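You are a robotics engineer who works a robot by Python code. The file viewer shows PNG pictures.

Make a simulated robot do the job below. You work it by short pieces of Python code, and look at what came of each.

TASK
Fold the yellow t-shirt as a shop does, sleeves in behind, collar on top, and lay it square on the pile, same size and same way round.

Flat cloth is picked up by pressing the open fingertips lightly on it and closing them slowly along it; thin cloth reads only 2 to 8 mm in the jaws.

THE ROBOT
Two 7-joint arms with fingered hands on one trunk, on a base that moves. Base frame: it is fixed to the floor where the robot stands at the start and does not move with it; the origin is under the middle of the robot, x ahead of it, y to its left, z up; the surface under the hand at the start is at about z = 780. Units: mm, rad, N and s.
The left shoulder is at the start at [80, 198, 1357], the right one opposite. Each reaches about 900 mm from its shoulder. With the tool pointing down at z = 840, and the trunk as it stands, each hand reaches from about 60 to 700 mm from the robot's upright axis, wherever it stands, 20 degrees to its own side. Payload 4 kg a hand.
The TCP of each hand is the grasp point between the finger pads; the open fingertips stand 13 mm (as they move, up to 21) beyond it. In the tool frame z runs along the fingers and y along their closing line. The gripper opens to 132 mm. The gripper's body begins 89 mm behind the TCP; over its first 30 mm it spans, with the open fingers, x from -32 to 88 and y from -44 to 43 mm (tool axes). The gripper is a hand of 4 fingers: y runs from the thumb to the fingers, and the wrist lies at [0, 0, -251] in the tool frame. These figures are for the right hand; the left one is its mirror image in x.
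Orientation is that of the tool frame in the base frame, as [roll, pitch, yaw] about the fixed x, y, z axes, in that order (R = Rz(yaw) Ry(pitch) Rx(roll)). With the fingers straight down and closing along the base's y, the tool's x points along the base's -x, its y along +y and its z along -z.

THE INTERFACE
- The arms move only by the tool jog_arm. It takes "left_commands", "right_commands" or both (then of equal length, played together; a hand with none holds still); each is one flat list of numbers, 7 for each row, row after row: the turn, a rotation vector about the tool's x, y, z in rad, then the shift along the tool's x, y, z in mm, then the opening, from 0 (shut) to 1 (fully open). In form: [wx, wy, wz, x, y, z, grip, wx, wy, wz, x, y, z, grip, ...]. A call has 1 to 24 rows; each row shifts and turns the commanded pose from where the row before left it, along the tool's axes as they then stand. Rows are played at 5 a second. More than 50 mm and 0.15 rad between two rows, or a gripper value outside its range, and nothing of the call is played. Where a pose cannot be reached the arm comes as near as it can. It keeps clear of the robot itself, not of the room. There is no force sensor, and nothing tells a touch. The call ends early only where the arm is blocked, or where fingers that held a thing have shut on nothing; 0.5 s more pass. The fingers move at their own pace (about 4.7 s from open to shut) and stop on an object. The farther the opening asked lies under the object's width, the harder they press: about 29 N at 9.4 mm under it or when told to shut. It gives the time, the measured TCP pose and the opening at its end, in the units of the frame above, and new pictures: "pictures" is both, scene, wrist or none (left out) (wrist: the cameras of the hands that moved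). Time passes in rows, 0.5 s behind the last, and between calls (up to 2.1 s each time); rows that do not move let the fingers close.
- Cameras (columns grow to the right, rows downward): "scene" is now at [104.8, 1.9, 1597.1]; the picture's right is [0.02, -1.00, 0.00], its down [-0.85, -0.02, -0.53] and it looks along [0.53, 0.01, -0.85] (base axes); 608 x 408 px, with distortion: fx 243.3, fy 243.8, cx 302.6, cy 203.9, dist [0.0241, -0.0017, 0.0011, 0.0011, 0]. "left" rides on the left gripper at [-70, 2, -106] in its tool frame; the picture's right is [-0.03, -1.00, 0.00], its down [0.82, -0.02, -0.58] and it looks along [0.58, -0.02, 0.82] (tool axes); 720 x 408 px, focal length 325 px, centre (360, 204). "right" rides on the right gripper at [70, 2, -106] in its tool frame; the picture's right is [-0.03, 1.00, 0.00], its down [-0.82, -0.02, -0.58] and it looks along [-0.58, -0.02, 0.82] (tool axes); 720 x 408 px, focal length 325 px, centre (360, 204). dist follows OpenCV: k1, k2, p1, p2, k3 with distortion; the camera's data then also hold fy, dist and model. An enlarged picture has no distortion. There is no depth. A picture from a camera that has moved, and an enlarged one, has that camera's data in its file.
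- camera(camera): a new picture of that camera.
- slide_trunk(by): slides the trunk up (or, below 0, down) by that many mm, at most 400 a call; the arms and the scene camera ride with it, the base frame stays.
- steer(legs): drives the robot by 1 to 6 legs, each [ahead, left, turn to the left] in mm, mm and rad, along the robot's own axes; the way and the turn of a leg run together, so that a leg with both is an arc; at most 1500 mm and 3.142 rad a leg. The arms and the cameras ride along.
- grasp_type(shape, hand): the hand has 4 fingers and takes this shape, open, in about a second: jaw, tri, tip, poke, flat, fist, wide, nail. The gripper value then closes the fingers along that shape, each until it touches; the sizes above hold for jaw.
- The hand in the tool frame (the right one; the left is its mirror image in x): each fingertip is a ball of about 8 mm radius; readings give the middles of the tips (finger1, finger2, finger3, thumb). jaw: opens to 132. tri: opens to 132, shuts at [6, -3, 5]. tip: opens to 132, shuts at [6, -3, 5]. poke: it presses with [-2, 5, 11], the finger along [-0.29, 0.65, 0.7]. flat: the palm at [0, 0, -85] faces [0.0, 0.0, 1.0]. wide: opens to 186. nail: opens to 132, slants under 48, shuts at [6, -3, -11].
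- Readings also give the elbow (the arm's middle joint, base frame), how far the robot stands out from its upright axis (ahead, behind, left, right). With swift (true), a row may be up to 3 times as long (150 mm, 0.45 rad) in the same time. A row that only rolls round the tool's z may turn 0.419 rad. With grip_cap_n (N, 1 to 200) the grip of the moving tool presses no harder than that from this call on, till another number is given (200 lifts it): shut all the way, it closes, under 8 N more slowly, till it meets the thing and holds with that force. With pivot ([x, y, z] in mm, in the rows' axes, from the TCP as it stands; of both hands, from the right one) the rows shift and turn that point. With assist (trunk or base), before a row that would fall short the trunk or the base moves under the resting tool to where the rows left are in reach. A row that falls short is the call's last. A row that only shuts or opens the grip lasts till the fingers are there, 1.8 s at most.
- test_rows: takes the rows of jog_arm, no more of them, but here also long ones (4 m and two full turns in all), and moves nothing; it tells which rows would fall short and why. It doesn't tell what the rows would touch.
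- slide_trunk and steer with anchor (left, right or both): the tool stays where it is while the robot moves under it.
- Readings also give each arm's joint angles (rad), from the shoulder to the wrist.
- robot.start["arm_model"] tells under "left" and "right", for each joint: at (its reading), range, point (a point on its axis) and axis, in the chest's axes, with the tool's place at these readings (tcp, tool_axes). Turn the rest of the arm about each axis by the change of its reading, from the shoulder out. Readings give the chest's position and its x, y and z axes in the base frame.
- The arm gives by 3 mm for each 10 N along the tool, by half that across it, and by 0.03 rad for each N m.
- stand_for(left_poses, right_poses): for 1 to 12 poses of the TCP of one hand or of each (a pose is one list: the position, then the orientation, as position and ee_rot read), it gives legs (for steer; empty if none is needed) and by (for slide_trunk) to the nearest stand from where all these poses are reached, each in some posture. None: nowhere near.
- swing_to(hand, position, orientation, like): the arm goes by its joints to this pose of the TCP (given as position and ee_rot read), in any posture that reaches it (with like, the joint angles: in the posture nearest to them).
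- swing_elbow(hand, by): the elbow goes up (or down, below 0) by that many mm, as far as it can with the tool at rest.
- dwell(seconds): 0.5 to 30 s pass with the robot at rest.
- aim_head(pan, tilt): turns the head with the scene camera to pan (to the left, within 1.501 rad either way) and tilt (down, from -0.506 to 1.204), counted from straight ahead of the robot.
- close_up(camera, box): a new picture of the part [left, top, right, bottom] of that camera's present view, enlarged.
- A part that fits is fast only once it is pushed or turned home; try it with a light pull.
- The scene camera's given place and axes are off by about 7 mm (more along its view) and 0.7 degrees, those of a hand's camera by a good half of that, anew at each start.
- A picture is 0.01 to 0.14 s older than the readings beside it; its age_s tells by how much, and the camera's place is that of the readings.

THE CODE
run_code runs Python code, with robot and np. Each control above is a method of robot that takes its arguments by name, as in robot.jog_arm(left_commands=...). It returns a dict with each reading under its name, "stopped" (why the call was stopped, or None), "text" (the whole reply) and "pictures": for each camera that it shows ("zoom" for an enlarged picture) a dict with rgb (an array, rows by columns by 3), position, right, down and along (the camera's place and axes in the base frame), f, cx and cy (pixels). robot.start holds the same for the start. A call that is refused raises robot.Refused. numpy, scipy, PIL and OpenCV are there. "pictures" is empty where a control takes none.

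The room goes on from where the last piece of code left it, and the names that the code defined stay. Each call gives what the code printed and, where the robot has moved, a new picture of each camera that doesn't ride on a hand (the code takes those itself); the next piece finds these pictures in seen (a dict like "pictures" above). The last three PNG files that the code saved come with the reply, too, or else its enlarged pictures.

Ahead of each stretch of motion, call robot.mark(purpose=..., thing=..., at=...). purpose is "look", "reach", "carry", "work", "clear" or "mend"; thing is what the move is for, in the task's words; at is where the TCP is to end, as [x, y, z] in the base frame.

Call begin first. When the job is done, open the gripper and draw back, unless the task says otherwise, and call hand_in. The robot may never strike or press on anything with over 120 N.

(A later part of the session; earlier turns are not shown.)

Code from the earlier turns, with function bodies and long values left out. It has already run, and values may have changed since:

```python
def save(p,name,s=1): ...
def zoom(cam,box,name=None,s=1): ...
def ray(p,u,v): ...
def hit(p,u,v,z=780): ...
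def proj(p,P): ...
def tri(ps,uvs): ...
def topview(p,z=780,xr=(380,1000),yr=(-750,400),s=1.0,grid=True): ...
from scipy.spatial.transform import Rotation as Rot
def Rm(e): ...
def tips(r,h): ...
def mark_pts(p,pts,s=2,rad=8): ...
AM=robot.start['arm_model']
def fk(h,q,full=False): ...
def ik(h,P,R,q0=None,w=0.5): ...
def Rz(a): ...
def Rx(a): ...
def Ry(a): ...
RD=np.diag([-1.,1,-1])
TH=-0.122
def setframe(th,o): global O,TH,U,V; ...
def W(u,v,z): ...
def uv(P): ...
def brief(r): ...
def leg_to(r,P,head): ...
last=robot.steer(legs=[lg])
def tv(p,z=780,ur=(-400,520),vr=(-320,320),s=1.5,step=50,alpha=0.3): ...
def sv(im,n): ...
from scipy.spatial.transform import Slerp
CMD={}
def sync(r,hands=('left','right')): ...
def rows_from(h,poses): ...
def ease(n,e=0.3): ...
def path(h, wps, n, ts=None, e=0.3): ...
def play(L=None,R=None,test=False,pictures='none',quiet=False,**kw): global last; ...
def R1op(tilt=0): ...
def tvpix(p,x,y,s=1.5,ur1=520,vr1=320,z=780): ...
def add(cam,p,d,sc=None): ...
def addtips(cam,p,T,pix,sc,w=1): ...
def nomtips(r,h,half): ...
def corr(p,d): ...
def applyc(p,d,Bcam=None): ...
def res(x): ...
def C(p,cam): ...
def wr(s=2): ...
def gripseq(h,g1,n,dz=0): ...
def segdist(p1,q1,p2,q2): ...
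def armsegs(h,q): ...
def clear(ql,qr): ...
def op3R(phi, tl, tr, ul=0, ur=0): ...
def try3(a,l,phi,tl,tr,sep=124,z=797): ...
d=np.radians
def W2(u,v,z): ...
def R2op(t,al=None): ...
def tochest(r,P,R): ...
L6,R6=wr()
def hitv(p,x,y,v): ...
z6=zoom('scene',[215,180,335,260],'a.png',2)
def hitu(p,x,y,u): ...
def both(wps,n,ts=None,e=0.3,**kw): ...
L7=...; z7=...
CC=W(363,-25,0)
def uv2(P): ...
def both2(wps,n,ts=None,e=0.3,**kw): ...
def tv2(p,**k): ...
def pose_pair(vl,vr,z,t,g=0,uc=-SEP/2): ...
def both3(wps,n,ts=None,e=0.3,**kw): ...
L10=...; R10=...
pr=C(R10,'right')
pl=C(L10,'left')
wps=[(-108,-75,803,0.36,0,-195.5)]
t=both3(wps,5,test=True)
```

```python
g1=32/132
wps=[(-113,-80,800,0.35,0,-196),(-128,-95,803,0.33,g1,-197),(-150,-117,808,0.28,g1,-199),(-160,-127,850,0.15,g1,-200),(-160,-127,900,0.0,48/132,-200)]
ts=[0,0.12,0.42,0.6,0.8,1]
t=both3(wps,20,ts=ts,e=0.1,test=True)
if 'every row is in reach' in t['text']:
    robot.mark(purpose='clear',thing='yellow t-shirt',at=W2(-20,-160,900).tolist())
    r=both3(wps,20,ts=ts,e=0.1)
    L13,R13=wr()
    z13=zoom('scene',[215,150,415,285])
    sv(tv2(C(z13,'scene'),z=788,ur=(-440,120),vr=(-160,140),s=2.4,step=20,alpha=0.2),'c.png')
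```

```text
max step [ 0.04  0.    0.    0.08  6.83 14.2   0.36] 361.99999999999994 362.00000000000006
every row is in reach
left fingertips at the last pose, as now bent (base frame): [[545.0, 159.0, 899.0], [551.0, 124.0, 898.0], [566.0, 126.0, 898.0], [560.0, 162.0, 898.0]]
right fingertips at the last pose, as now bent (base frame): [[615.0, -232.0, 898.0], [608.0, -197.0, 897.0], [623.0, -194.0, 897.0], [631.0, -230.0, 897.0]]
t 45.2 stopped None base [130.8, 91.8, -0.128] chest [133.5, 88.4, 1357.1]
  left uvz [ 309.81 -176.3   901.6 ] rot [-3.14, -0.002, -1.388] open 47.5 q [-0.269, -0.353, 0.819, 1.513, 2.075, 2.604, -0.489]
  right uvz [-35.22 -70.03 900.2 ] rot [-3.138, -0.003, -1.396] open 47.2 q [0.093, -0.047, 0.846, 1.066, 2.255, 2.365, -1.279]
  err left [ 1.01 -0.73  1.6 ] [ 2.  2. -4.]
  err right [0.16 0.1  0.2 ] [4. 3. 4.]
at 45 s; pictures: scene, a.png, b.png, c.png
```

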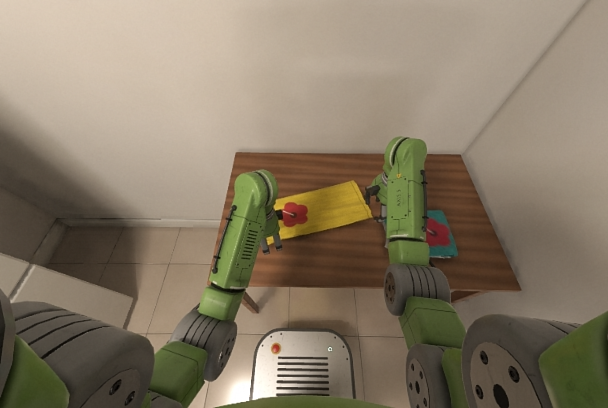

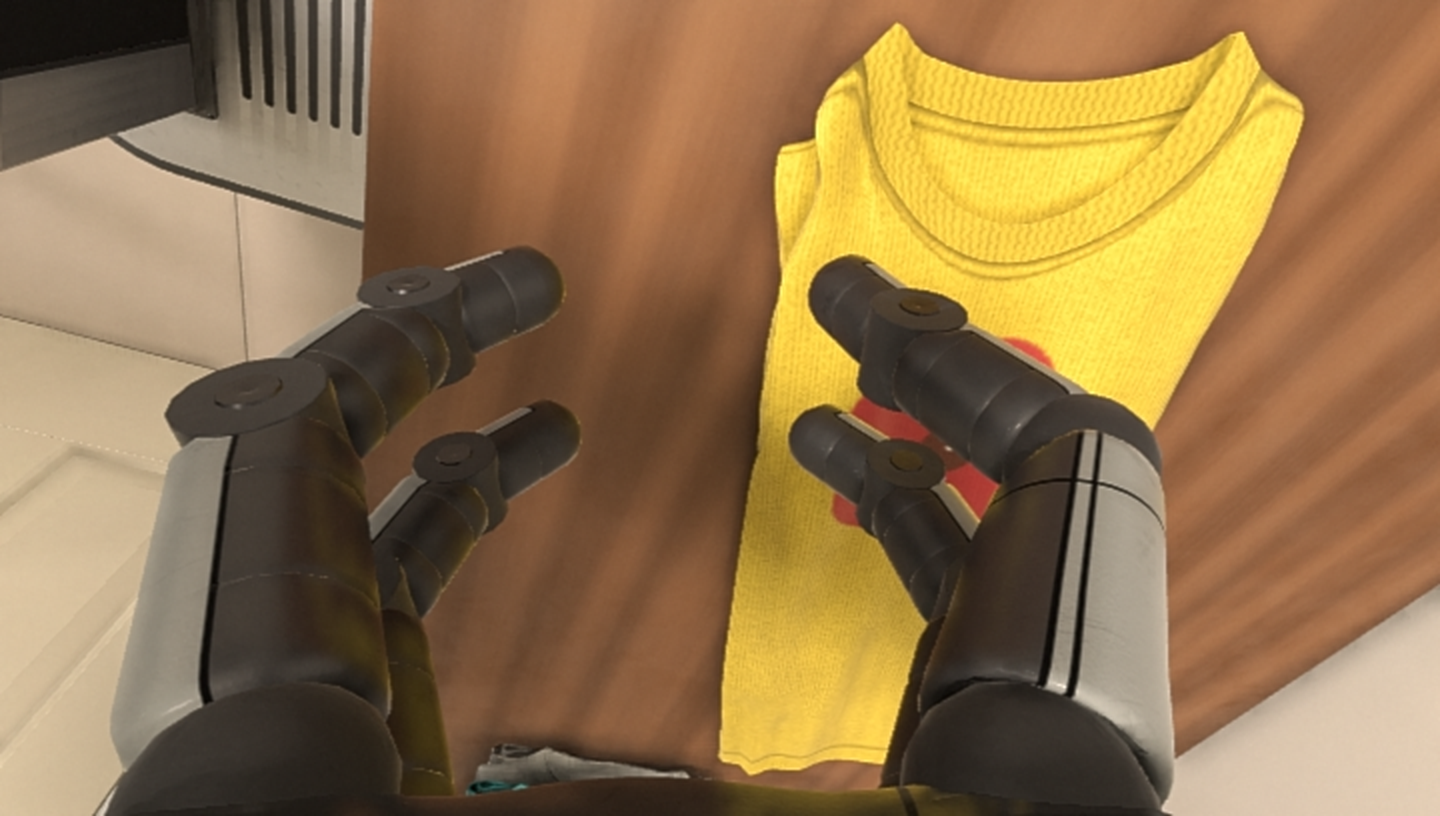

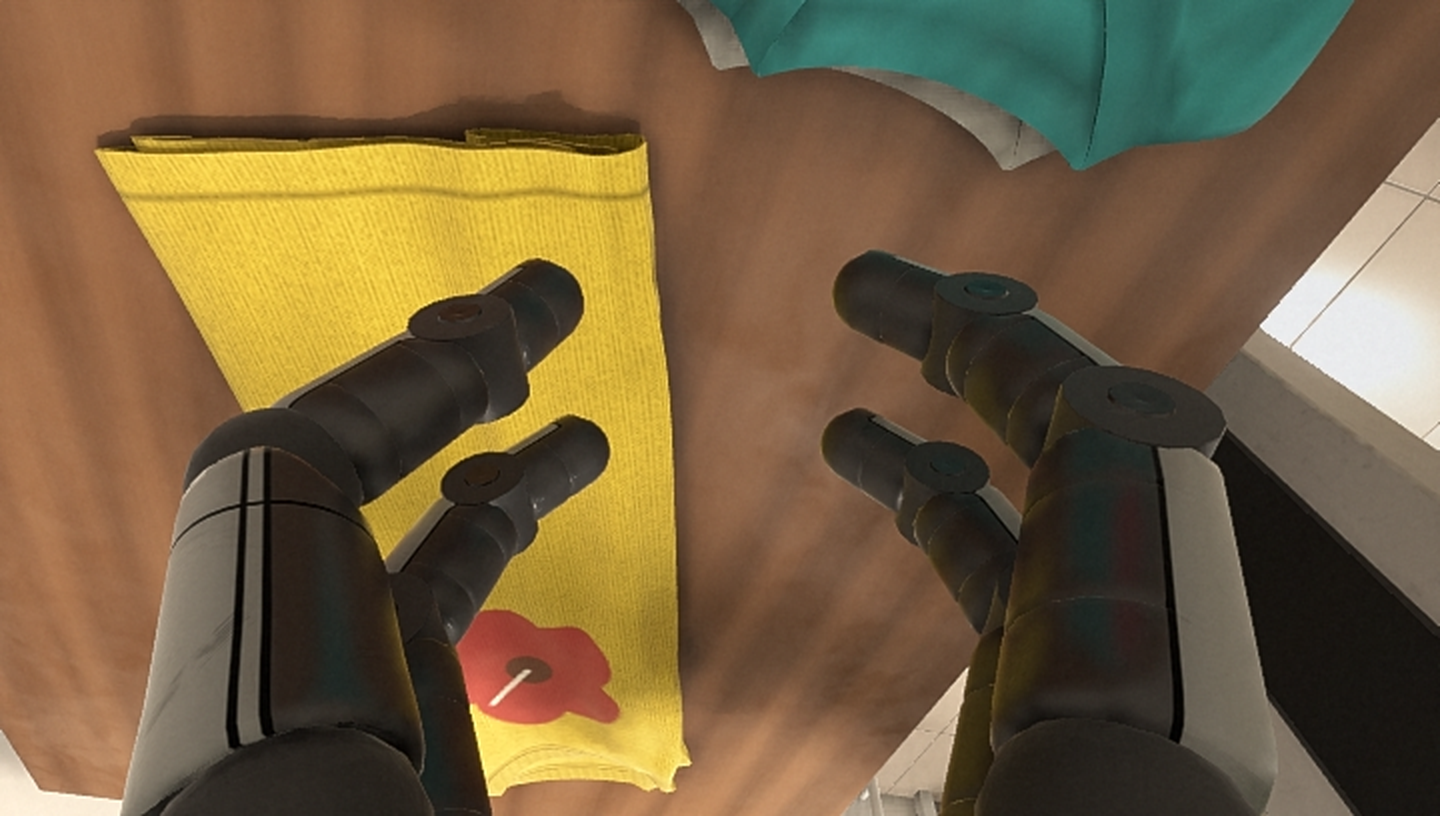

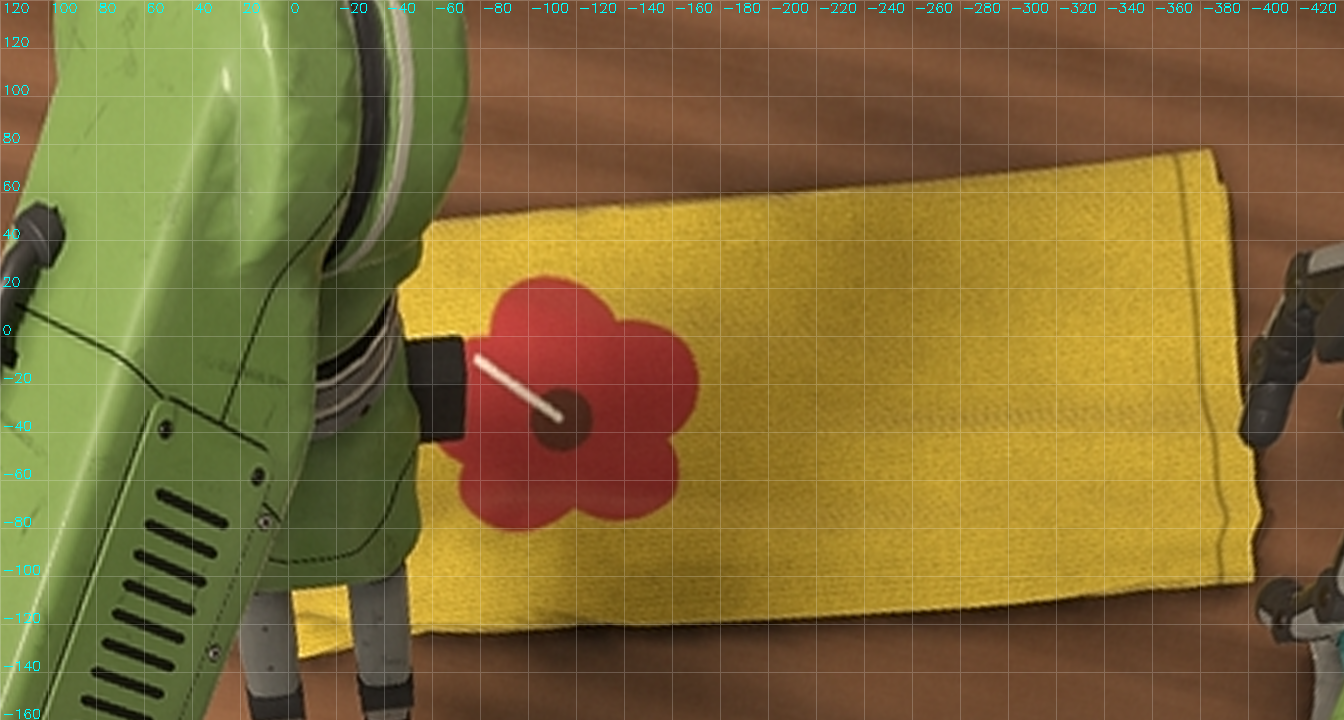

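```python
AL=d(16); U2=Rz(AL)@U; V2=Rz(AL)@V
AL0=d(12); CC=CC+(-114)*(Rz(AL0)@U)+(-35)*(Rz(AL0)@V)   # origin: flower centre
a=tv2(C(L13,'left'),z=790,ur=(-320,200),vr=(-120,120),s=2.4,step=20,alpha=0.2)
b=tv2(C(R13,'right'),z=788,ur=(-320,200),vr=(-120,120),s=2.4,step=20,alpha=0.2)
c=tv2(C(z13,'scene'),z=790,ur=(-320,200),vr=(-120,120),s=2.4,step=20,alpha=0.2)
sv(np.vstack([a,c]),'a.png'); sv(b,'b.png')
zl=zoom('left',[360,0,520,160],'c.png',1.5)
```

```text
at 45 s; pictures: a.png, b.png, c.png
```

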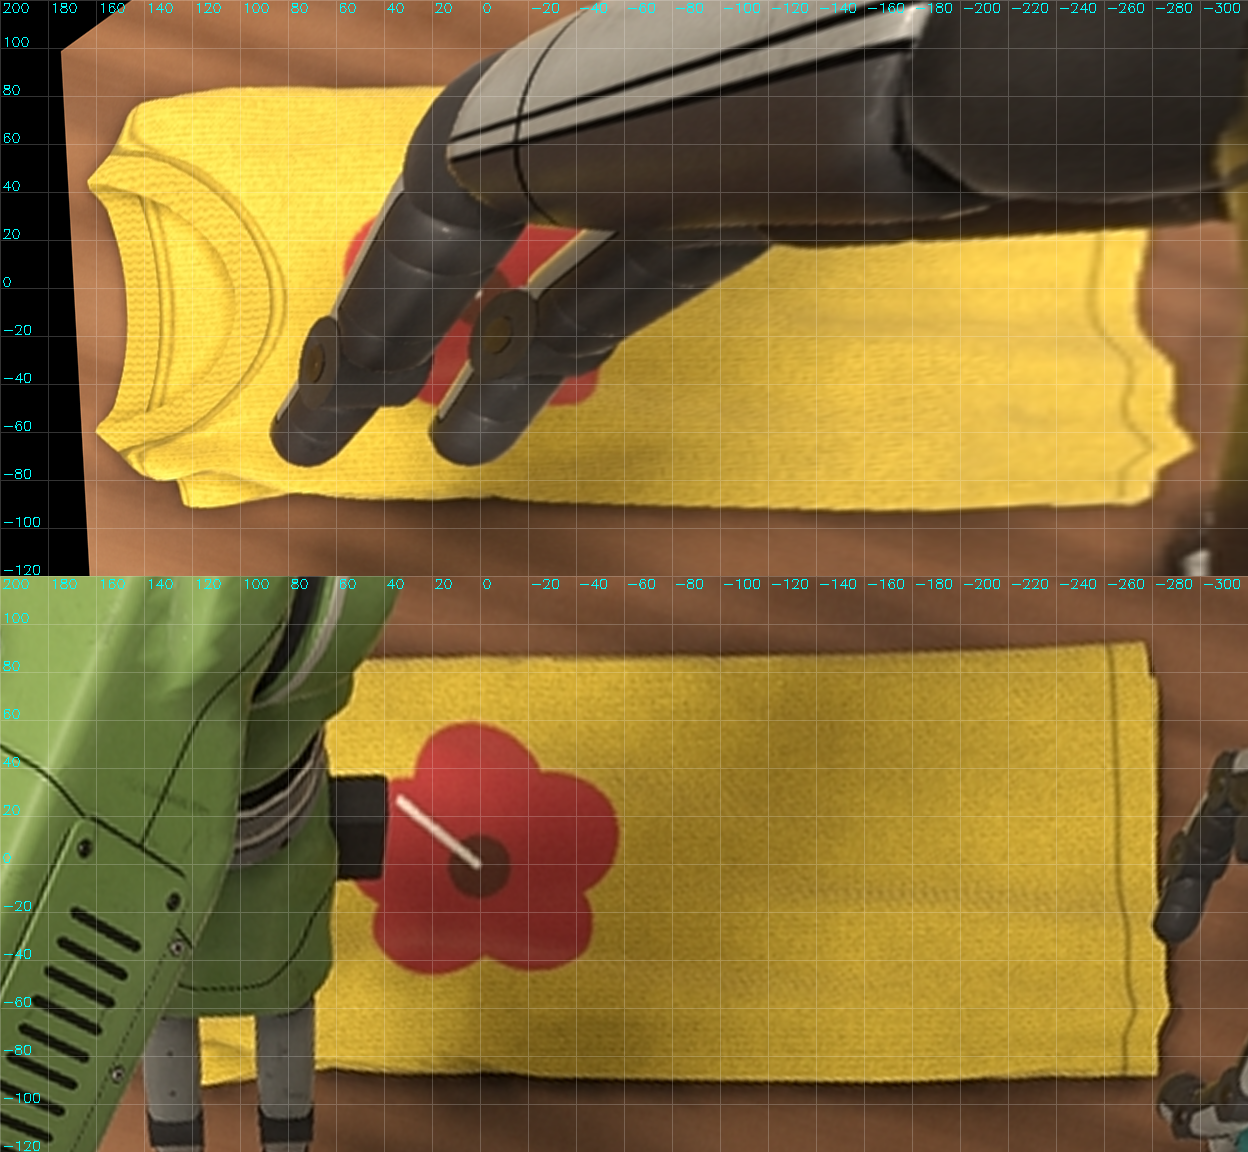

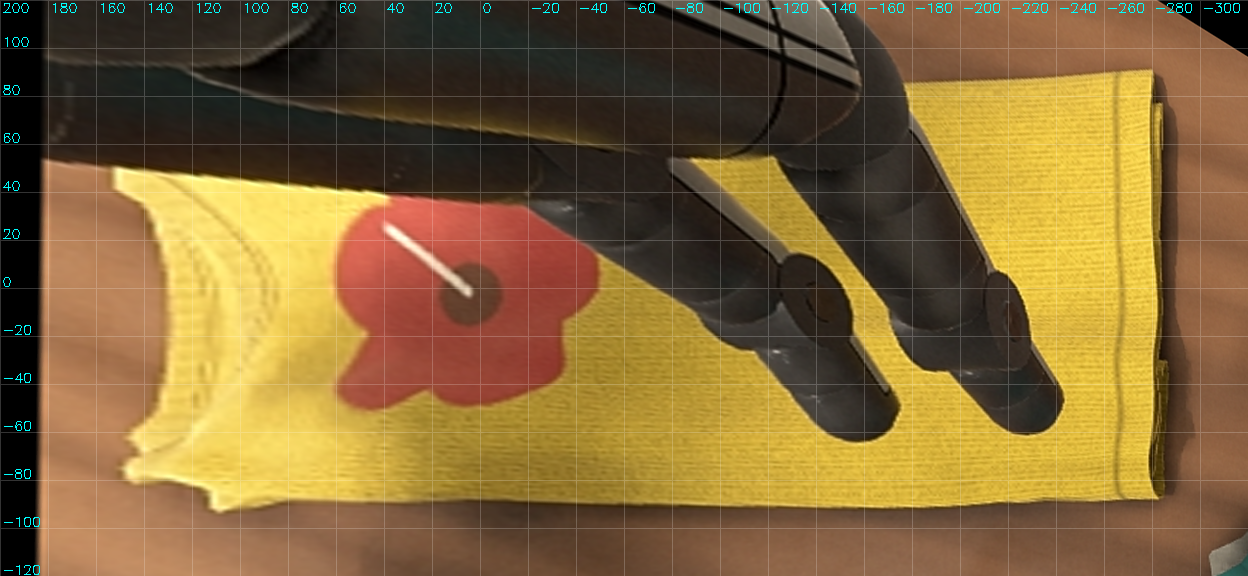

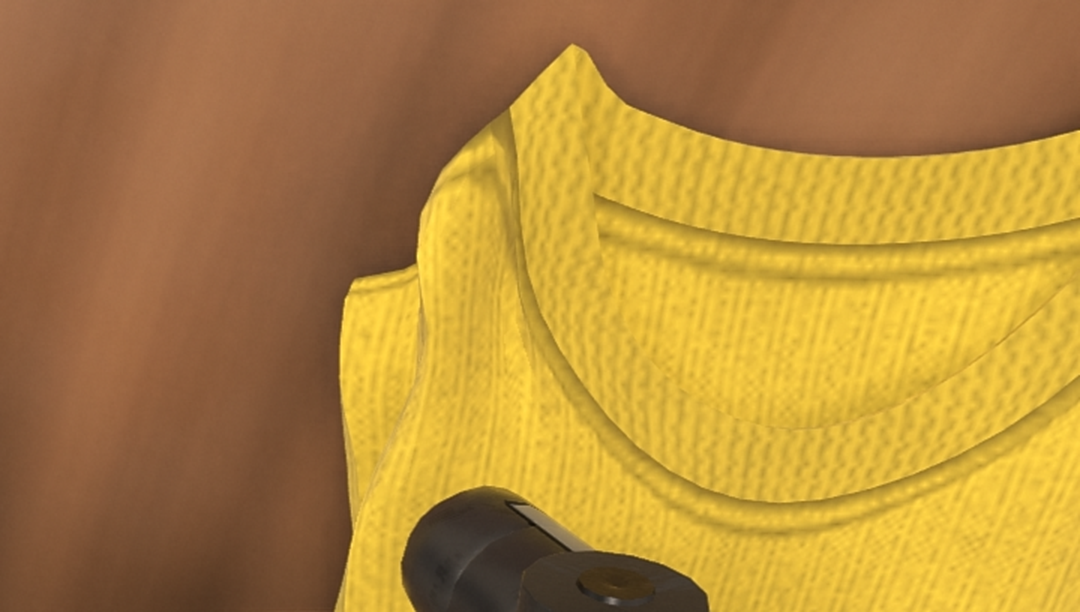

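```python
import itertools,time
UM=-67; 
def base_pose(u,v,th): return W(u,v,0),TH-th
def to_robot(P,R,bp,cz):
    B,hd=bp; A=Rz(hd); return A.T@(P-B)-np.array([3,-3,cz]),A.T@R
def hands3(c,ang,z,tl,tr,ul=0,ur=0,sep=120):
    # c: centre (xy), ang: yaw of the strip's across-axis; ul, ur>0: wrist towards -u
    A=Rz(ang); dv=A@np.array([sep/2,0,0]); cz=np.array([c[0],c[1],z])
    return (cz+dv,A@Rx(ul)@Ry(tl)@RD),(cz-dv,A@Rx(ur)@Ry(-tr)@RD)
def evalc(bp,cz,HL,HR,ql=None,qr=None):
    ql,el=ik('left',*to_robot(*HL,bp,cz),ql if ql is not None else [-.3,.3,.4,1,2.4,2,-1.2])
    qr,er=ik('right',*to_robot(*HR,bp,cz),qr if qr is not None else [-.3,-.3,1,.9,2.4,2,.7])
    reach=np.linalg.norm(fk('left',ql,True)[2][5]-np.array(AM['left']['point'][1]))
    return ql,qr,el,er,clear(ql,qr),reach
def legclear(u,v,th):
    # rounded base 250 x 228, corner radius 110, to the near left leg
    p=np.array([465-u,-280-v]); a=-p[0]*np.sin(th)+p[1]*np.cos(th); l=p[0]*np.cos(th)+p[1]*np.sin(th)
    return np.hypot(max(abs(a)-140,0),max(abs(l)-118,0))-110
cm=W2(UM,-1,0); print('mid-line centre',uv(cm))
print('wrist offset check',uv(hands3(cm,TH,800,0.1,0.1,0.1,0.1)[0][0]-251*hands3(cm,TH,800,0.1,0.1,0.1,0.1)[0][1][:,2])-uv(hands3(cm,TH,800,0,0)[0][0]))
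HL,HR=hands3(cm,TH+AL,797,d(5),d(5),d(-1.5),d(1.5))
for u,v,th,cz in [(208,-591,0,1250),(290,-580,15,1290),(290,-580,15,1357),(280,-560,25,1320),(290,-570,30,1320),(310,-590,25,1300),(270,-540,35,1357),(250,-520,25,1357),(330,-610,20,1270)]:
    ql,qr,el,er,cl,re=evalc(base_pose(u,v,d(th)),cz,HL,HR)
    print(u,v,th,cz,'err',round(el,1),round(er,1),'clear',round(cl),'reach',round(re),'leg',round(legclear(u,v,d(th))),ql,qr)
```

```text
mid-line centre [179.53 -18.03   0.  ]
wrist offset check [-24.93  25.06 248.5 ]
208 -591 0 1250 err 0.0 0.0 clear 105 reach 634 leg 110 [-0.33  0.92  0.1   0.51  2.58  1.95 -1.6 ] [-0.33 -0.13  1.05  0.89  2.43  2.13  0.89]
290 -580 15 1290 err 0.0 0.0 clear 119 reach 617 leg 56 [-0.19  0.69  0.21  0.65  2.58  1.96 -1.48] [-0.43  0.01  0.89  0.78  2.54  1.96  0.82]
290 -580 15 1357 err 0.0 0.0 clear 125 reach 646 leg 56 [-0.19  0.98 -0.13  0.39  2.77  1.53 -1.31] [-0.43  0.09  0.71  0.72  2.65  1.73  0.92]
280 -560 25 1320 err 0.0 0.0 clear 116 reach 578 leg 62 [ 0.    0.37  0.38  0.87  2.52  2.06 -1.55] [-0.62  0.15  0.75  0.7   2.6   1.82  0.9 ]
290 -570 30 1320 err 0.0 0.0 clear 115 reach 575 leg 70 [ 0.1   0.36  0.39  0.89  2.52  2.07 -1.56] [-0.67  0.3   0.64  0.62  2.63  1.77  0.89]
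310 -590 25 1300 err 0.0 0.0 clear 120 reach 605 leg 61 [-0.02  0.58  0.28  0.73  2.56  2.   -1.49] [-0.55  0.26  0.7   0.64  2.6   1.85  0.82]
270 -540 35 1357 err 0.0 0.0 clear 112 reach 550 leg 81 [ 0.22  0.16  0.42  1.03  2.53  2.05 -1.58] [-0.8   0.31  0.56  0.6   2.68  1.65  0.98]
250 -520 25 1357 err 0.0 0.0 clear 114 reach 555 leg 68 [ 0.03  0.18  0.41  1.01  2.54  2.03 -1.56] [-0.7   0.03  0.75  0.76  2.63  1.74  1.02]
330 -610 20 1270 err 0.0 0.0 clear 123 reach 634 leg 64 [-0.13  0.9   0.08  0.52  2.62  1.88 -1.41] [-0.42  0.23  0.79  0.66  2.55  1.95  0.73]
at 45 s; pictures: none, as the robot has not moved
```

```python
ql,qr,el,er,cl,re=evalc(base_pose(280,-560,d(25)),1357,HL,HR); print(el,er,cl,re,ql,qr)
def laypath(ut=0.25):
    return [(-85,1045,-0.25,-0.15),(-110,1000,-0.2,-0.1),(-200,915,0,0.05),(-289,830,ut,ut),(-325,840,ut*0.7,ut*0.7),(-330,900,0,0)]
def colclear(u,v,th): return -290-max(v+(-55)*np.cos(th)+146*np.sin(th),v+(-55)*np.cos(th)-146*np.sin(th))
t0=time.time(); out=[]
for u,v,th,cz in itertools.product((-40,20,80),(-520,-460),(20,30,40),(1357,)):
    bp=base_pose(u,v,d(th)); ql=qr=None; E=[];CL=[];RE=[]
    for (uu,z,ul,ur) in laypath():
        a,b=hands3(W(uu,-106,0),TH,z,d(5),d(8),ul,ur)
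        ql,qr,el,er,cl,re=evalc(bp,cz,a,b,ql,qr); E.append((round(el),round(er)));CL.append(round(cl));RE.append(round(re))
    print(u,v,th,cz,'col',round(colclear(u,v,d(th))),E,CL,RE)
print(time.time()-t0)
```

```text
0.0012247269098824036 0.0021306981238895656 117.10216423696993 596.2551789765673 [ 0.    0.43  0.27  0.81  2.61  1.9  -1.47] [-0.62  0.2   0.64  0.66  2.66  1.69  0.96]
-40 -520 20 1357 col 232 [(0, 0), (0, 0), (0, 0), (2, 0), (6, 0), (0, 0)] [94, 103, 123, 139, 137, 137] [385, 409, 510, 647, 647, 604]
-40 -520 30 1357 col 205 [(4, 0), (0, 0), (0, 0), (0, 0), (0, 0), (0, 0)] [88, 98, 121, 140, 140, 137] [351, 377, 476, 617, 623, 570]
-40 -520 40 1357 col 178 [(11, 0), (0, 0), (0, 0), (0, 0), (0, 0), (0, 0)] [78, 89, 117, 137, 140, 135] [318, 348, 444, 585, 591, 536]
-40 -460 20 1357 col 172 [(2, 7), (0, 0), (0, 0), (0, 0), (0, 0), (0, 0)] [108, 113, 132, 140, 140, 140] [330, 359, 471, 619, 626, 571]
-40 -460 30 1357 col 145 [(6, 0), (0, 0), (0, 0), (0, 0), (0, 0), (0, 0)] [97, 109, 132, 140, 140, 140] [293, 326, 437, 587, 594, 537]
-40 -460 40 1357 col 118 [(8, 0), (0, 0), (0, 0), (0, 0), (0, 0), (0, 0)] [86, 100, 129, 140, 140, 140] [262, 296, 405, 555, 562, 504]
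20 -520 20 1357 col 232 [(0, 0), (0, 0), (0, 0), (30, 0), (35, 0), (2, 0)] [113, 119, 134, 128, 126, 139] [410, 438, 549, 647, 647, 647]
20 -520 30 1357 col 205 [(0, 0), (0, 0), (0, 0), (9, 0), (14, 0), (0, 0)] [108, 116, 133, 136, 134, 140] [376, 404, 515, 647, 647, 615]
20 -520 40 1357 col 178 [(0, 0), (0, 0), (0, 0), (0, 0), (0, 0), (0, 0)] [102, 111, 130, 140, 140, 140] [345, 372, 482, 628, 635, 581]
20 -460 20 1357 col 172 [(0, 4), (0, 0), (0, 0), (12, 0), (17, 0), (0, 0)] [126, 130, 140, 135, 134, 140] [360, 392, 513, 647, 647, 619]
20 -460 30 1357 col 145 [(0, 0), (0, 0), (0, 0), (0, 0), (0, 0), (0, 0)] [120, 128, 140, 140, 140, 140] [325, 357, 479, 633, 641, 585]
20 -460 40 1357 col 118 [(1, 0), (0, 0), (0, 0), (0, 0), (0, 0), (0, 0)] [113, 123, 140, 140, 140, 140] [292, 325, 446, 601, 608, 551]
80 -520 20 1357 col 232 [(0, 0), (0, 0), (0, 0), (59, 0), (66, 0), (32, 0)] [127, 132, 140, 123, 123, 127] [442, 473, 592, 647, 647, 647]
80 -520 30 1357 col 205 [(0, 0), (0, 0), (0, 0), (38, 0), (44, 0), (10, 0)] [125, 131, 140, 127, 126, 135] [407, 438, 557, 647, 647, 647]
80 -520 40 1357 col 178 [(0, 0), (0, 0), (0, 0), (17, 0), (22, 0), (0, 0)] [120, 127, 140, 133, 131, 140] [374, 404, 523, 647, 647, 628]
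80 -460 20 1357 col 172 [(0, 0), (0, 0), (0, 0), (42, 0), (49, 0), (14, 0)] [137, 140, 140, 128, 128, 134] [396, 430, 558, 647, 647, 647]
80 -460 30 1357 col 145 [(0, 0), (0, 0), (0, 0), (22, 0), (28, 0), (0, 0)] [136, 140, 140, 133, 132, 140] [360, 395, 524, 647, 647, 635]
80 -460 40 1357 col 118 [(0, 0), (0, 0), (0, 0), (1, 0), (6, 0), (0, 0)] [132, 139, 140, 140, 138, 140] [326, 361, 490, 647, 647, 601]
13.117147207260132
at 45 s; pictures: none, as the robot has not moved
```

```python
B,hd=base_pose(280,-562,d(25)); lg=leg_to(last,B,hd); print(lg)
robot.mark(purpose='reach',thing='yellow t-shirt',at=W2(UM,59,800).tolist())
last=robot.steer(legs=[lg]); brief(last); sync(last)
bx,by,bh=last['robot x, y, heading']; print(uv([bx,by,0]),np.degrees(TH-bh))
z14=zoom('scene',[130,130,370,292])
sv(tv2(C(z14,'scene'),z=790,ur=(-320,200),vr=(-120,120),s=2.4,step=20,alpha=0.2),'a.png')
```

```text
[12.853104928198766, 76.77211142854995, -0.43033231299858243]
t 46.7 stopped None base [170.4, 157.9, -0.555] chest [172.3, 156.7, 1357.1]
  left uvz [ 201.07 -140.4   901.1 ] rot [3.142, -0.002, -1.815] open 47.5 q [-0.271, -0.353, 0.819, 1.513, 2.073, 2.604, -0.487]
  right uvz [-156.92 -186.68  900.3 ] rot [-3.138, -0.004, -1.824] open 47.2 q [0.093, -0.045, 0.845, 1.066, 2.257, 2.365, -1.279]
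[ 278.9  -559.89    0.  ] 24.80907252916465
at 47 s; pictures: scene, a.png
```

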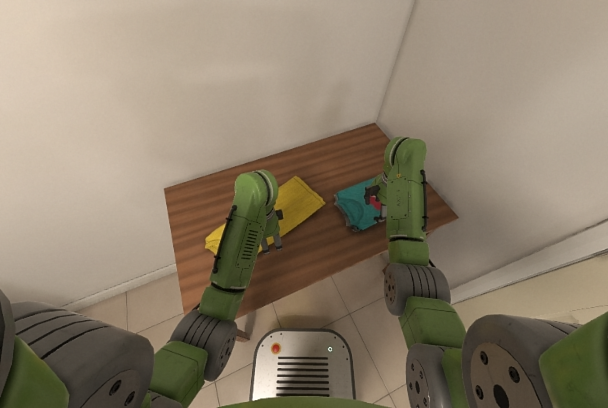

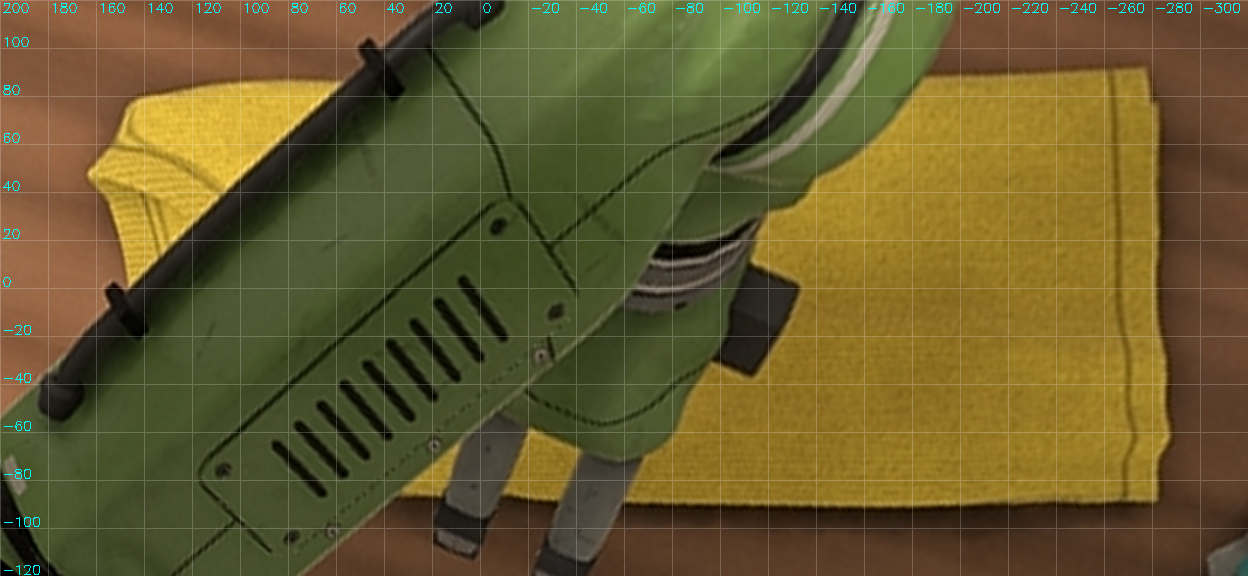

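```python
def toolpose(p,h):
    sx=-1 if h=='left' else 1
    Bc=np.array([[-0.0264,sx*0.9996,0],[-sx*0.817,-0.0215,-0.5764],[-sx*0.5761,-0.0152,0.8172]]).T
    if h=='left': Bc[:,0]=[-0.027,-0.9997,0]
    Bw=np.array([p['right'],p['down'],p['along']],float).T
    R=Bw@np.linalg.inv(Bc); u_,_,vt=np.linalg.svd(R); R=u_@vt
    return np.array(p['position'])-R@np.array([sx*70,2,-106]),R
def intool(p,tp):
    P,R=tp; q=dict(p); q['position']=R.T@(np.array(p['position'])-P)
    for k in('right','down','along'): q[k]=R.T@np.array(p[k])
    return q
print(toolpose(L7,'left')[0],W(363.08,-46.72,980.5))
a=intool(C(z6,'scene'),toolpose(L6,'left')); b=intool(C(z7,'scene'),toolpose(L7,'left'))
for pa,pb in[((203,208),(278,80)),((203,298),(278,115)),((92,208),(240,80)),((255,282),(291,127))]:
    print(tri([a,b],[np.array(pa)/2,np.array(pb)/2]))
zb1=zoom('scene',[225,165,305,255],'a.png',2); zb2=zoom('scene',[345,135,445,235],'b.png',2)
```

```text
[689.18 179.23 981.34] [690.  179.  980.5]
(array([  46.93,  -10.03, -127.42]), [array([-0.9, -0.2]), array([0.3, 0.1])])
(array([  46.67,    4.44, -125.8 ]), [array([0.6, 0.1]), array([-0.2, -0.1])])
(array([  30.64,   -9.81, -128.73]), [array([1.3, 0.4]), array([-0.5, -0.2])])
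(array([  48.73,    4.24, -103.68]), [array([-0.6, -0.1]), array([0.2, 0.1])])
at 47 s; pictures: a.png, b.png
```

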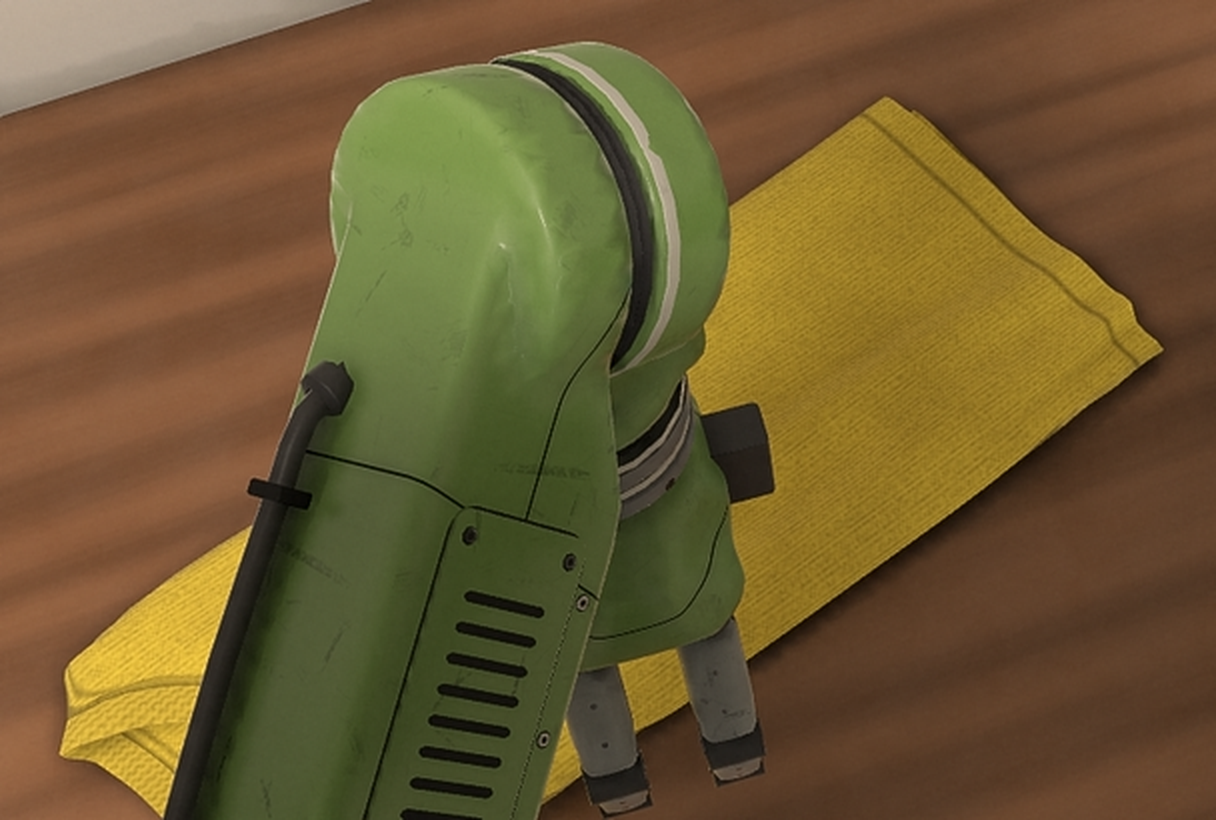

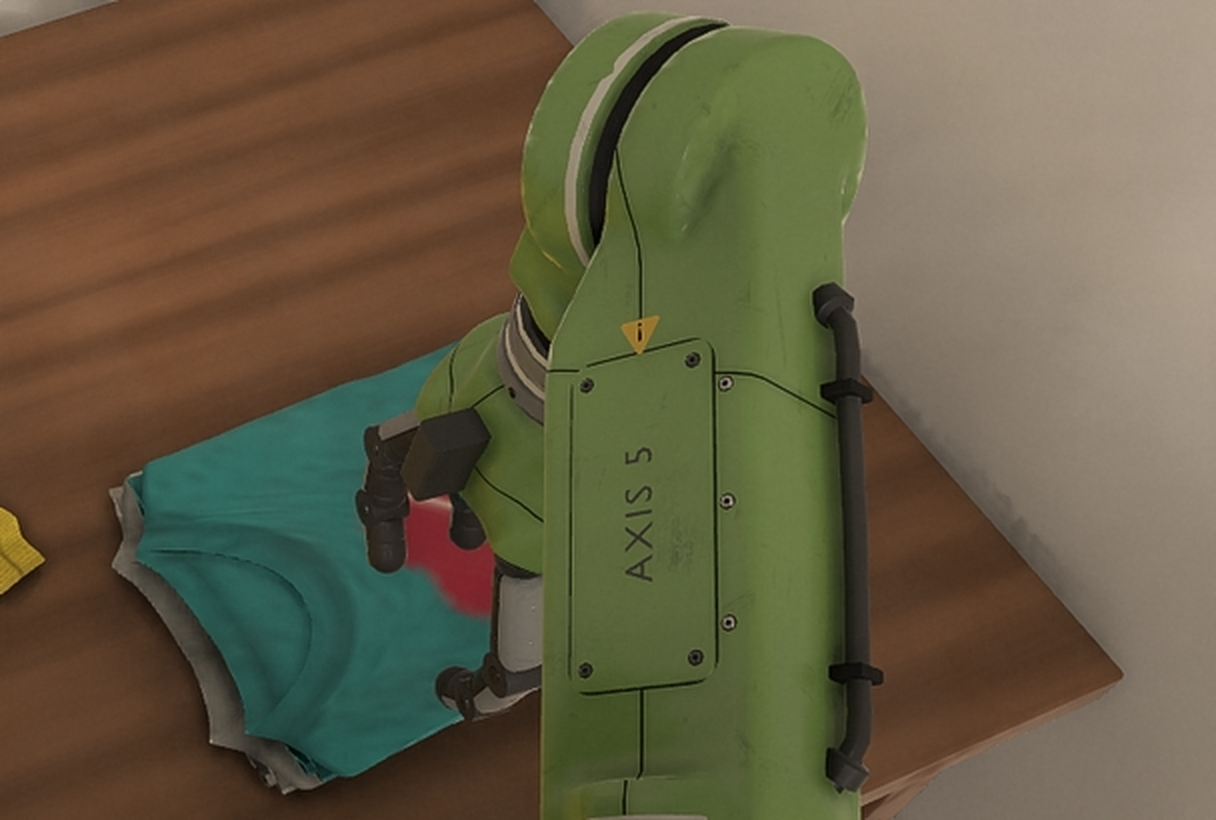

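```python
def simcheck(Lp,Rp,r=None):
    r=r or last; ql=r['left_joint angles'];qr=r['right_joint angles']; out=[]
    for a,b in zip(Lp,Rp):
        ql,el=ik('left',*tochest(r,a[0],a[1]),ql); qr,er=ik('right',*tochest(r,b[0],b[1]),qr); out.append((clear(ql,qr),max(el,er)))
    out=np.array(out); print('clear',out[:,0].round(),'max ik err',out[:,1].max().round(1),ql,qr)
    print('max step',np.maximum(np.abs(rows_from('left',Lp)).max(0),np.abs(rows_from('right',Rp)).max(0)))
g3=54/132
cm=W2(UM,-1.5,0)
HL,HR=hands3(cm,TH+AL,845,d(5),d(5),d(-1),d(1))
Lp=path('left',[(HL[0]+[0,0,25]-V2*25,Slerp([0,1],Rot.from_matrix([CMD['left'][1],HL[1]]))(0.65).as_matrix(),g3),(HL[0],HL[1],g3)],18,ts=[0,0.65,1])
Rp=path('right',[(HR[0]+[0,0,30]-U2*80-V2*20,Slerp([0,1],Rot.from_matrix([CMD['right'][1],HR[1]]))(0.72).as_matrix(),g3),(HR[0],HR[1],g3)],18,ts=[0,0.72,1])
simcheck(Lp,Rp); t=play(Lp,Rp,test=True)
```

```text
clear [332. 327. 319. 306. 285. 262. 240. 220. 202. 185. 170. 158. 149. 143. 131. 122. 116. 114.] max ik err 0.0 [-0.01  0.35  0.48  0.81  2.5   2.08 -1.55] [-0.61  0.28  0.34  1.11  2.49  2.03  0.8 ]
max step [ 0.    0.01  0.08 27.61 20.07  7.85  0.41]
every row is in reach
left fingertips at the last pose, as now bent (base frame): [[767.0, 36.0, 838.0], [731.0, 31.0, 841.0], [741.0, -33.0, 841.0], [777.0, -27.0, 839.0]]
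right fingertips at the last pose, as now bent (base frame): [[613.0, 12.0, 838.0], [649.0, 18.0, 843.0], [659.0, -45.0, 840.0], [622.0, -51.0, 838.0]]
at 47 s; pictures: scene
```

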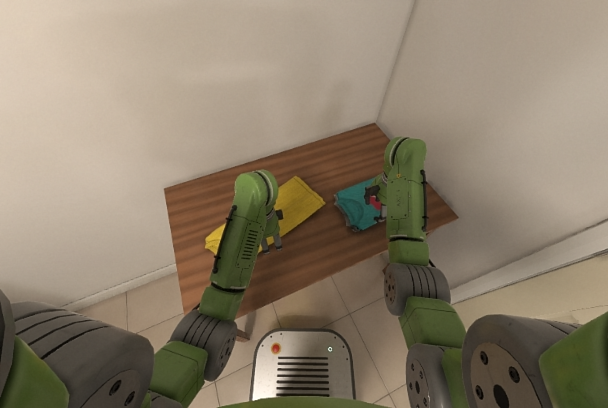

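```python
Rp=path('right',[(HR[0]+[0,0,35]-U2*80-V2*40,Slerp([0,1],Rot.from_matrix([CMD['right'][1],HR[1]]))(0.72).as_matrix(),g3),(HR[0]-V2*25+[0,0,5],HR[1],g3)],18,ts=[0,0.72,1])
robot.mark(purpose='reach',thing='yellow t-shirt',at=(HL[0]-[0,0,47]).tolist())
r=play(Lp,Rp)
print('model clearance',clear(r['left_joint angles'],r['right_joint angles']))
L15,R15=wr()
z15=zoom('scene',[200,110,380,290],'c.png',2)
```

```text
t 51.2 stopped None base [170.3, 157.6, -0.553] chest [172.5, 155.8, 1357.1]
  left uvz [195.64  38.79 845.3 ] rot [-3.128, -0.087, -2.983] open 52.5 q [-0.009, 0.335, 0.496, 0.81, 2.498, 2.091, -1.553]
  right uvz [ 155.48 -100.56  850.4 ] rot [3.124, 0.084, -2.983] open 52.9 q [-0.611, 0.18, 0.386, 1.229, 2.438, 2.117, 0.747]
  err left [-0.41 -0.25  0.3 ] [-4. -0. -3.]
  err right [-0.4  -0.44  0.4 ] [-0.  3. -3.]
model clearance 128.85012762339215
at 51 s; pictures: scene, a.png, b.png, c.png
```

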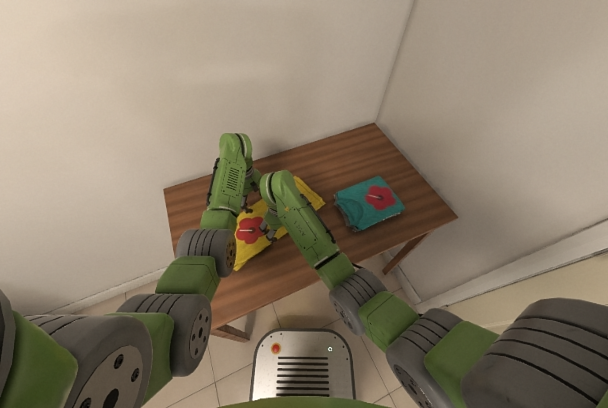

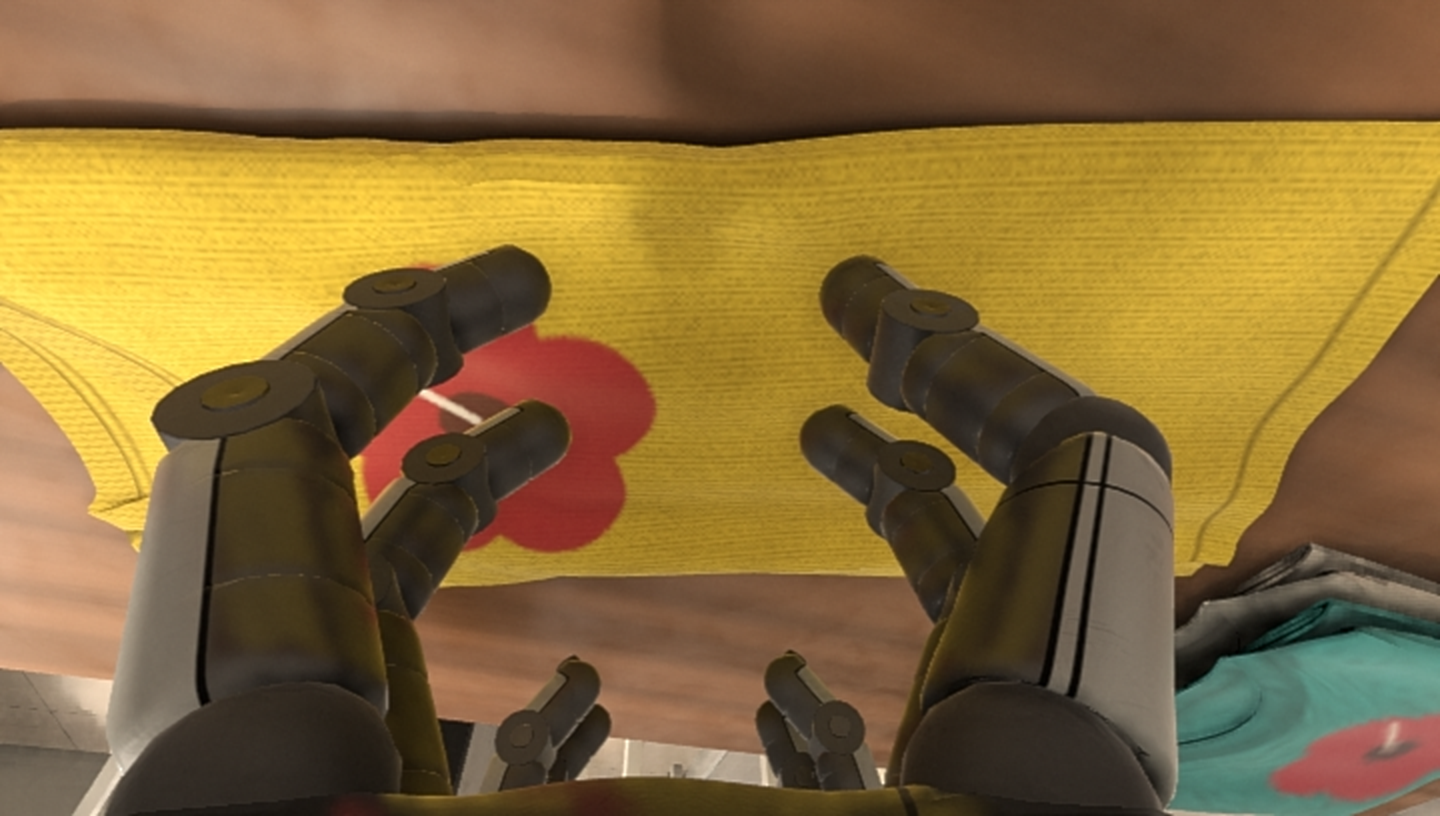

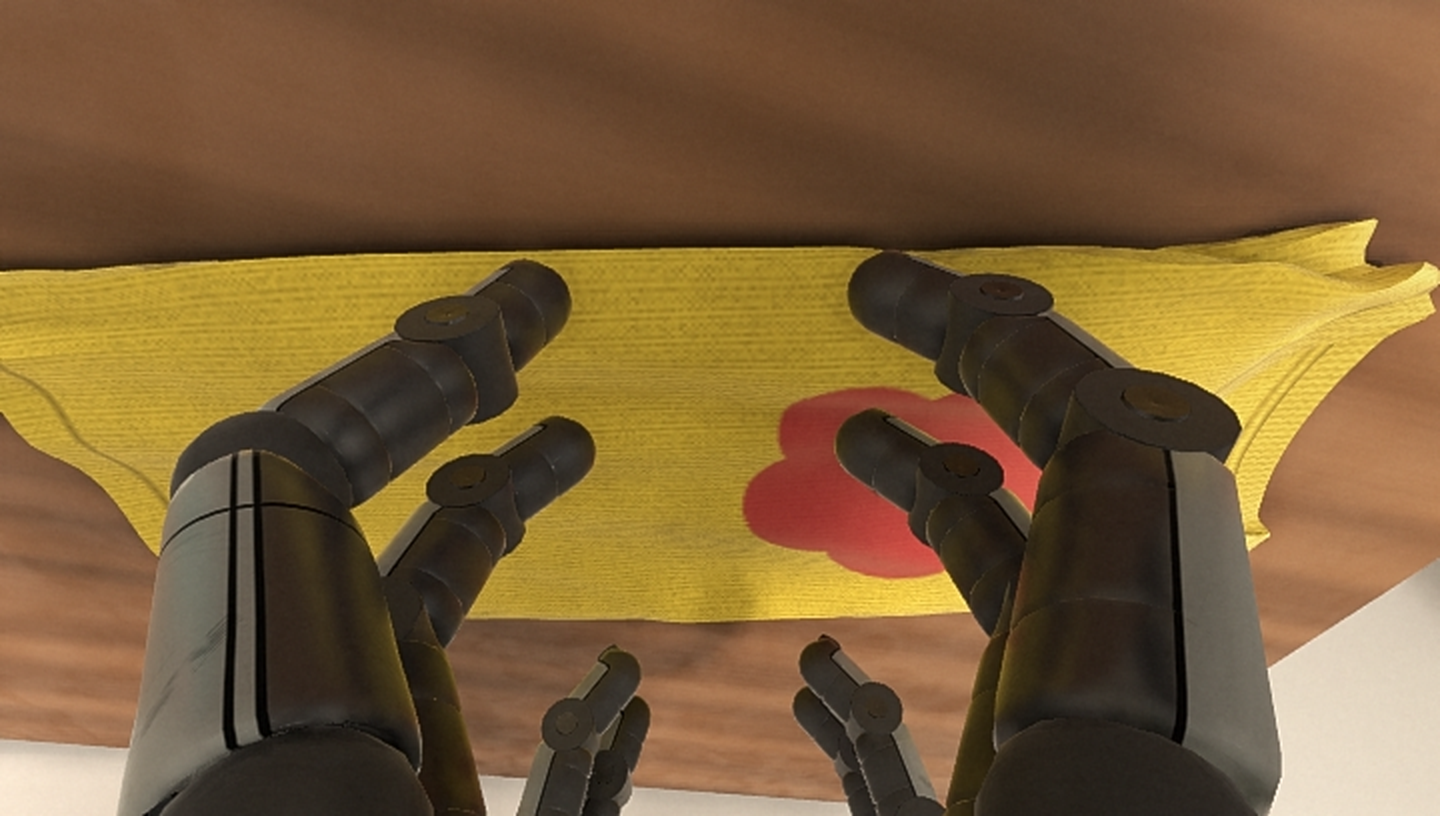

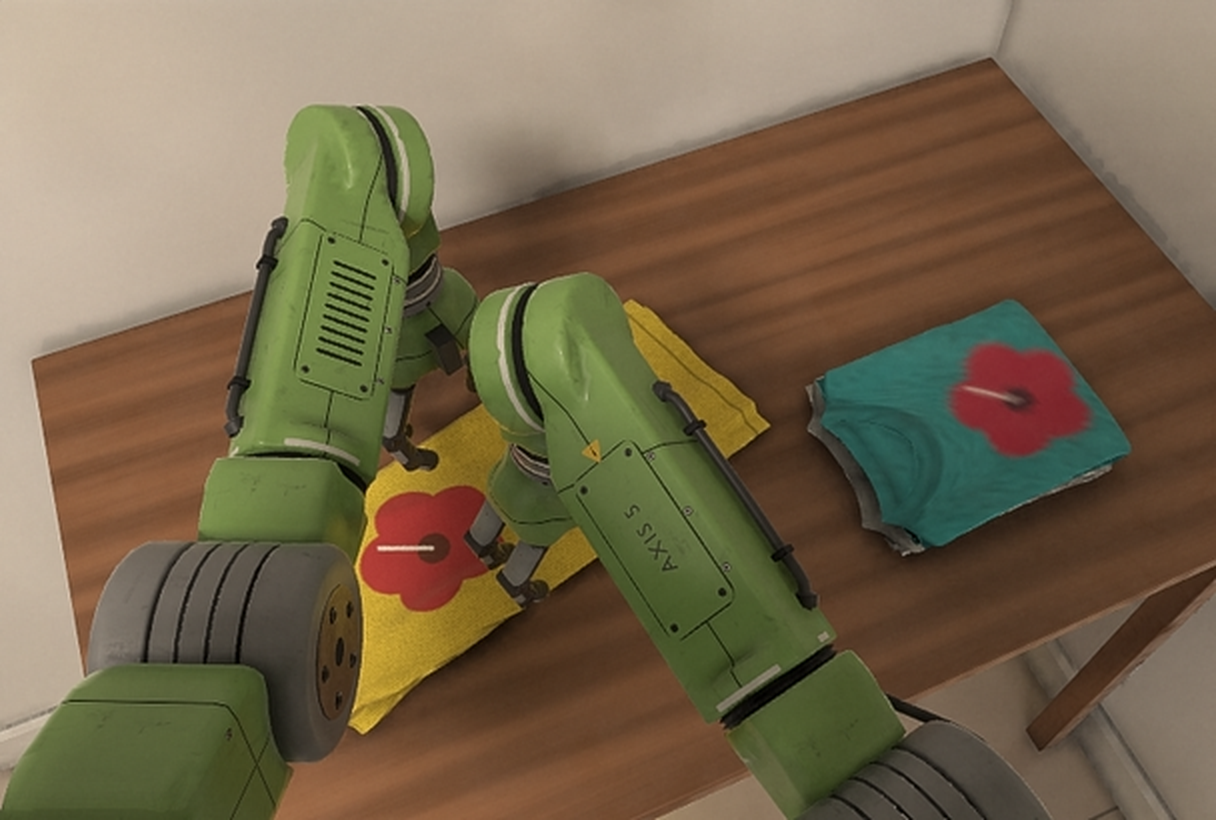

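```python
a=tv2(C(L15,'left'),z=786,ur=(-300,180),vr=(-110,110),s=2.6,step=20,alpha=0.2)
b=tv2(C(R15,'right'),z=786,ur=(-300,180),vr=(-110,110),s=2.6,step=20,alpha=0.2)
sv(np.vstack([a,b]),'a.png')
zp2=zoom('scene',[322,168,414,240])
sv(tv(C(zp2,'scene'),z=808,ur=(-340,-40),vr=(-230,20),s=4,step=20,alpha=0.2),'b.png')
print(uv2(tips(last,'left')[0]),[uv2(x) for x in tips(last,'left')],[uv2(x) for x in tips(last,'right')])
# heights of the strip's top from both hand cameras: flower's lower petal tip and notch
print([uv2(tri([C(L15,'left'),C(R15,'right')],[np.array(p)/2,np.array(q)/2])[0]) for p,q in[((656,408),(744,508)),((619,456),(779,459))]])
```

```text
[-33.33  75.02 837.83] [array([-33.33,  75.02, 837.83]), array([-33.67,  39.63, 841.73]), array([-101.58,   40.01,  841.62]), array([-100.42,   75.71,  838.9 ])] [array([ -33.12, -104.21,  844.94]), array([-31.87, -69.04, 847.92]), array([-102.35,  -69.02,  846.37]), array([-101.5 , -105.69,  843.3 ])]
[array([-57.04,   8.81, 796.58]), array([-44.61, -13.62, 795.13])]
at 51 s; pictures: a.png, b.png
```

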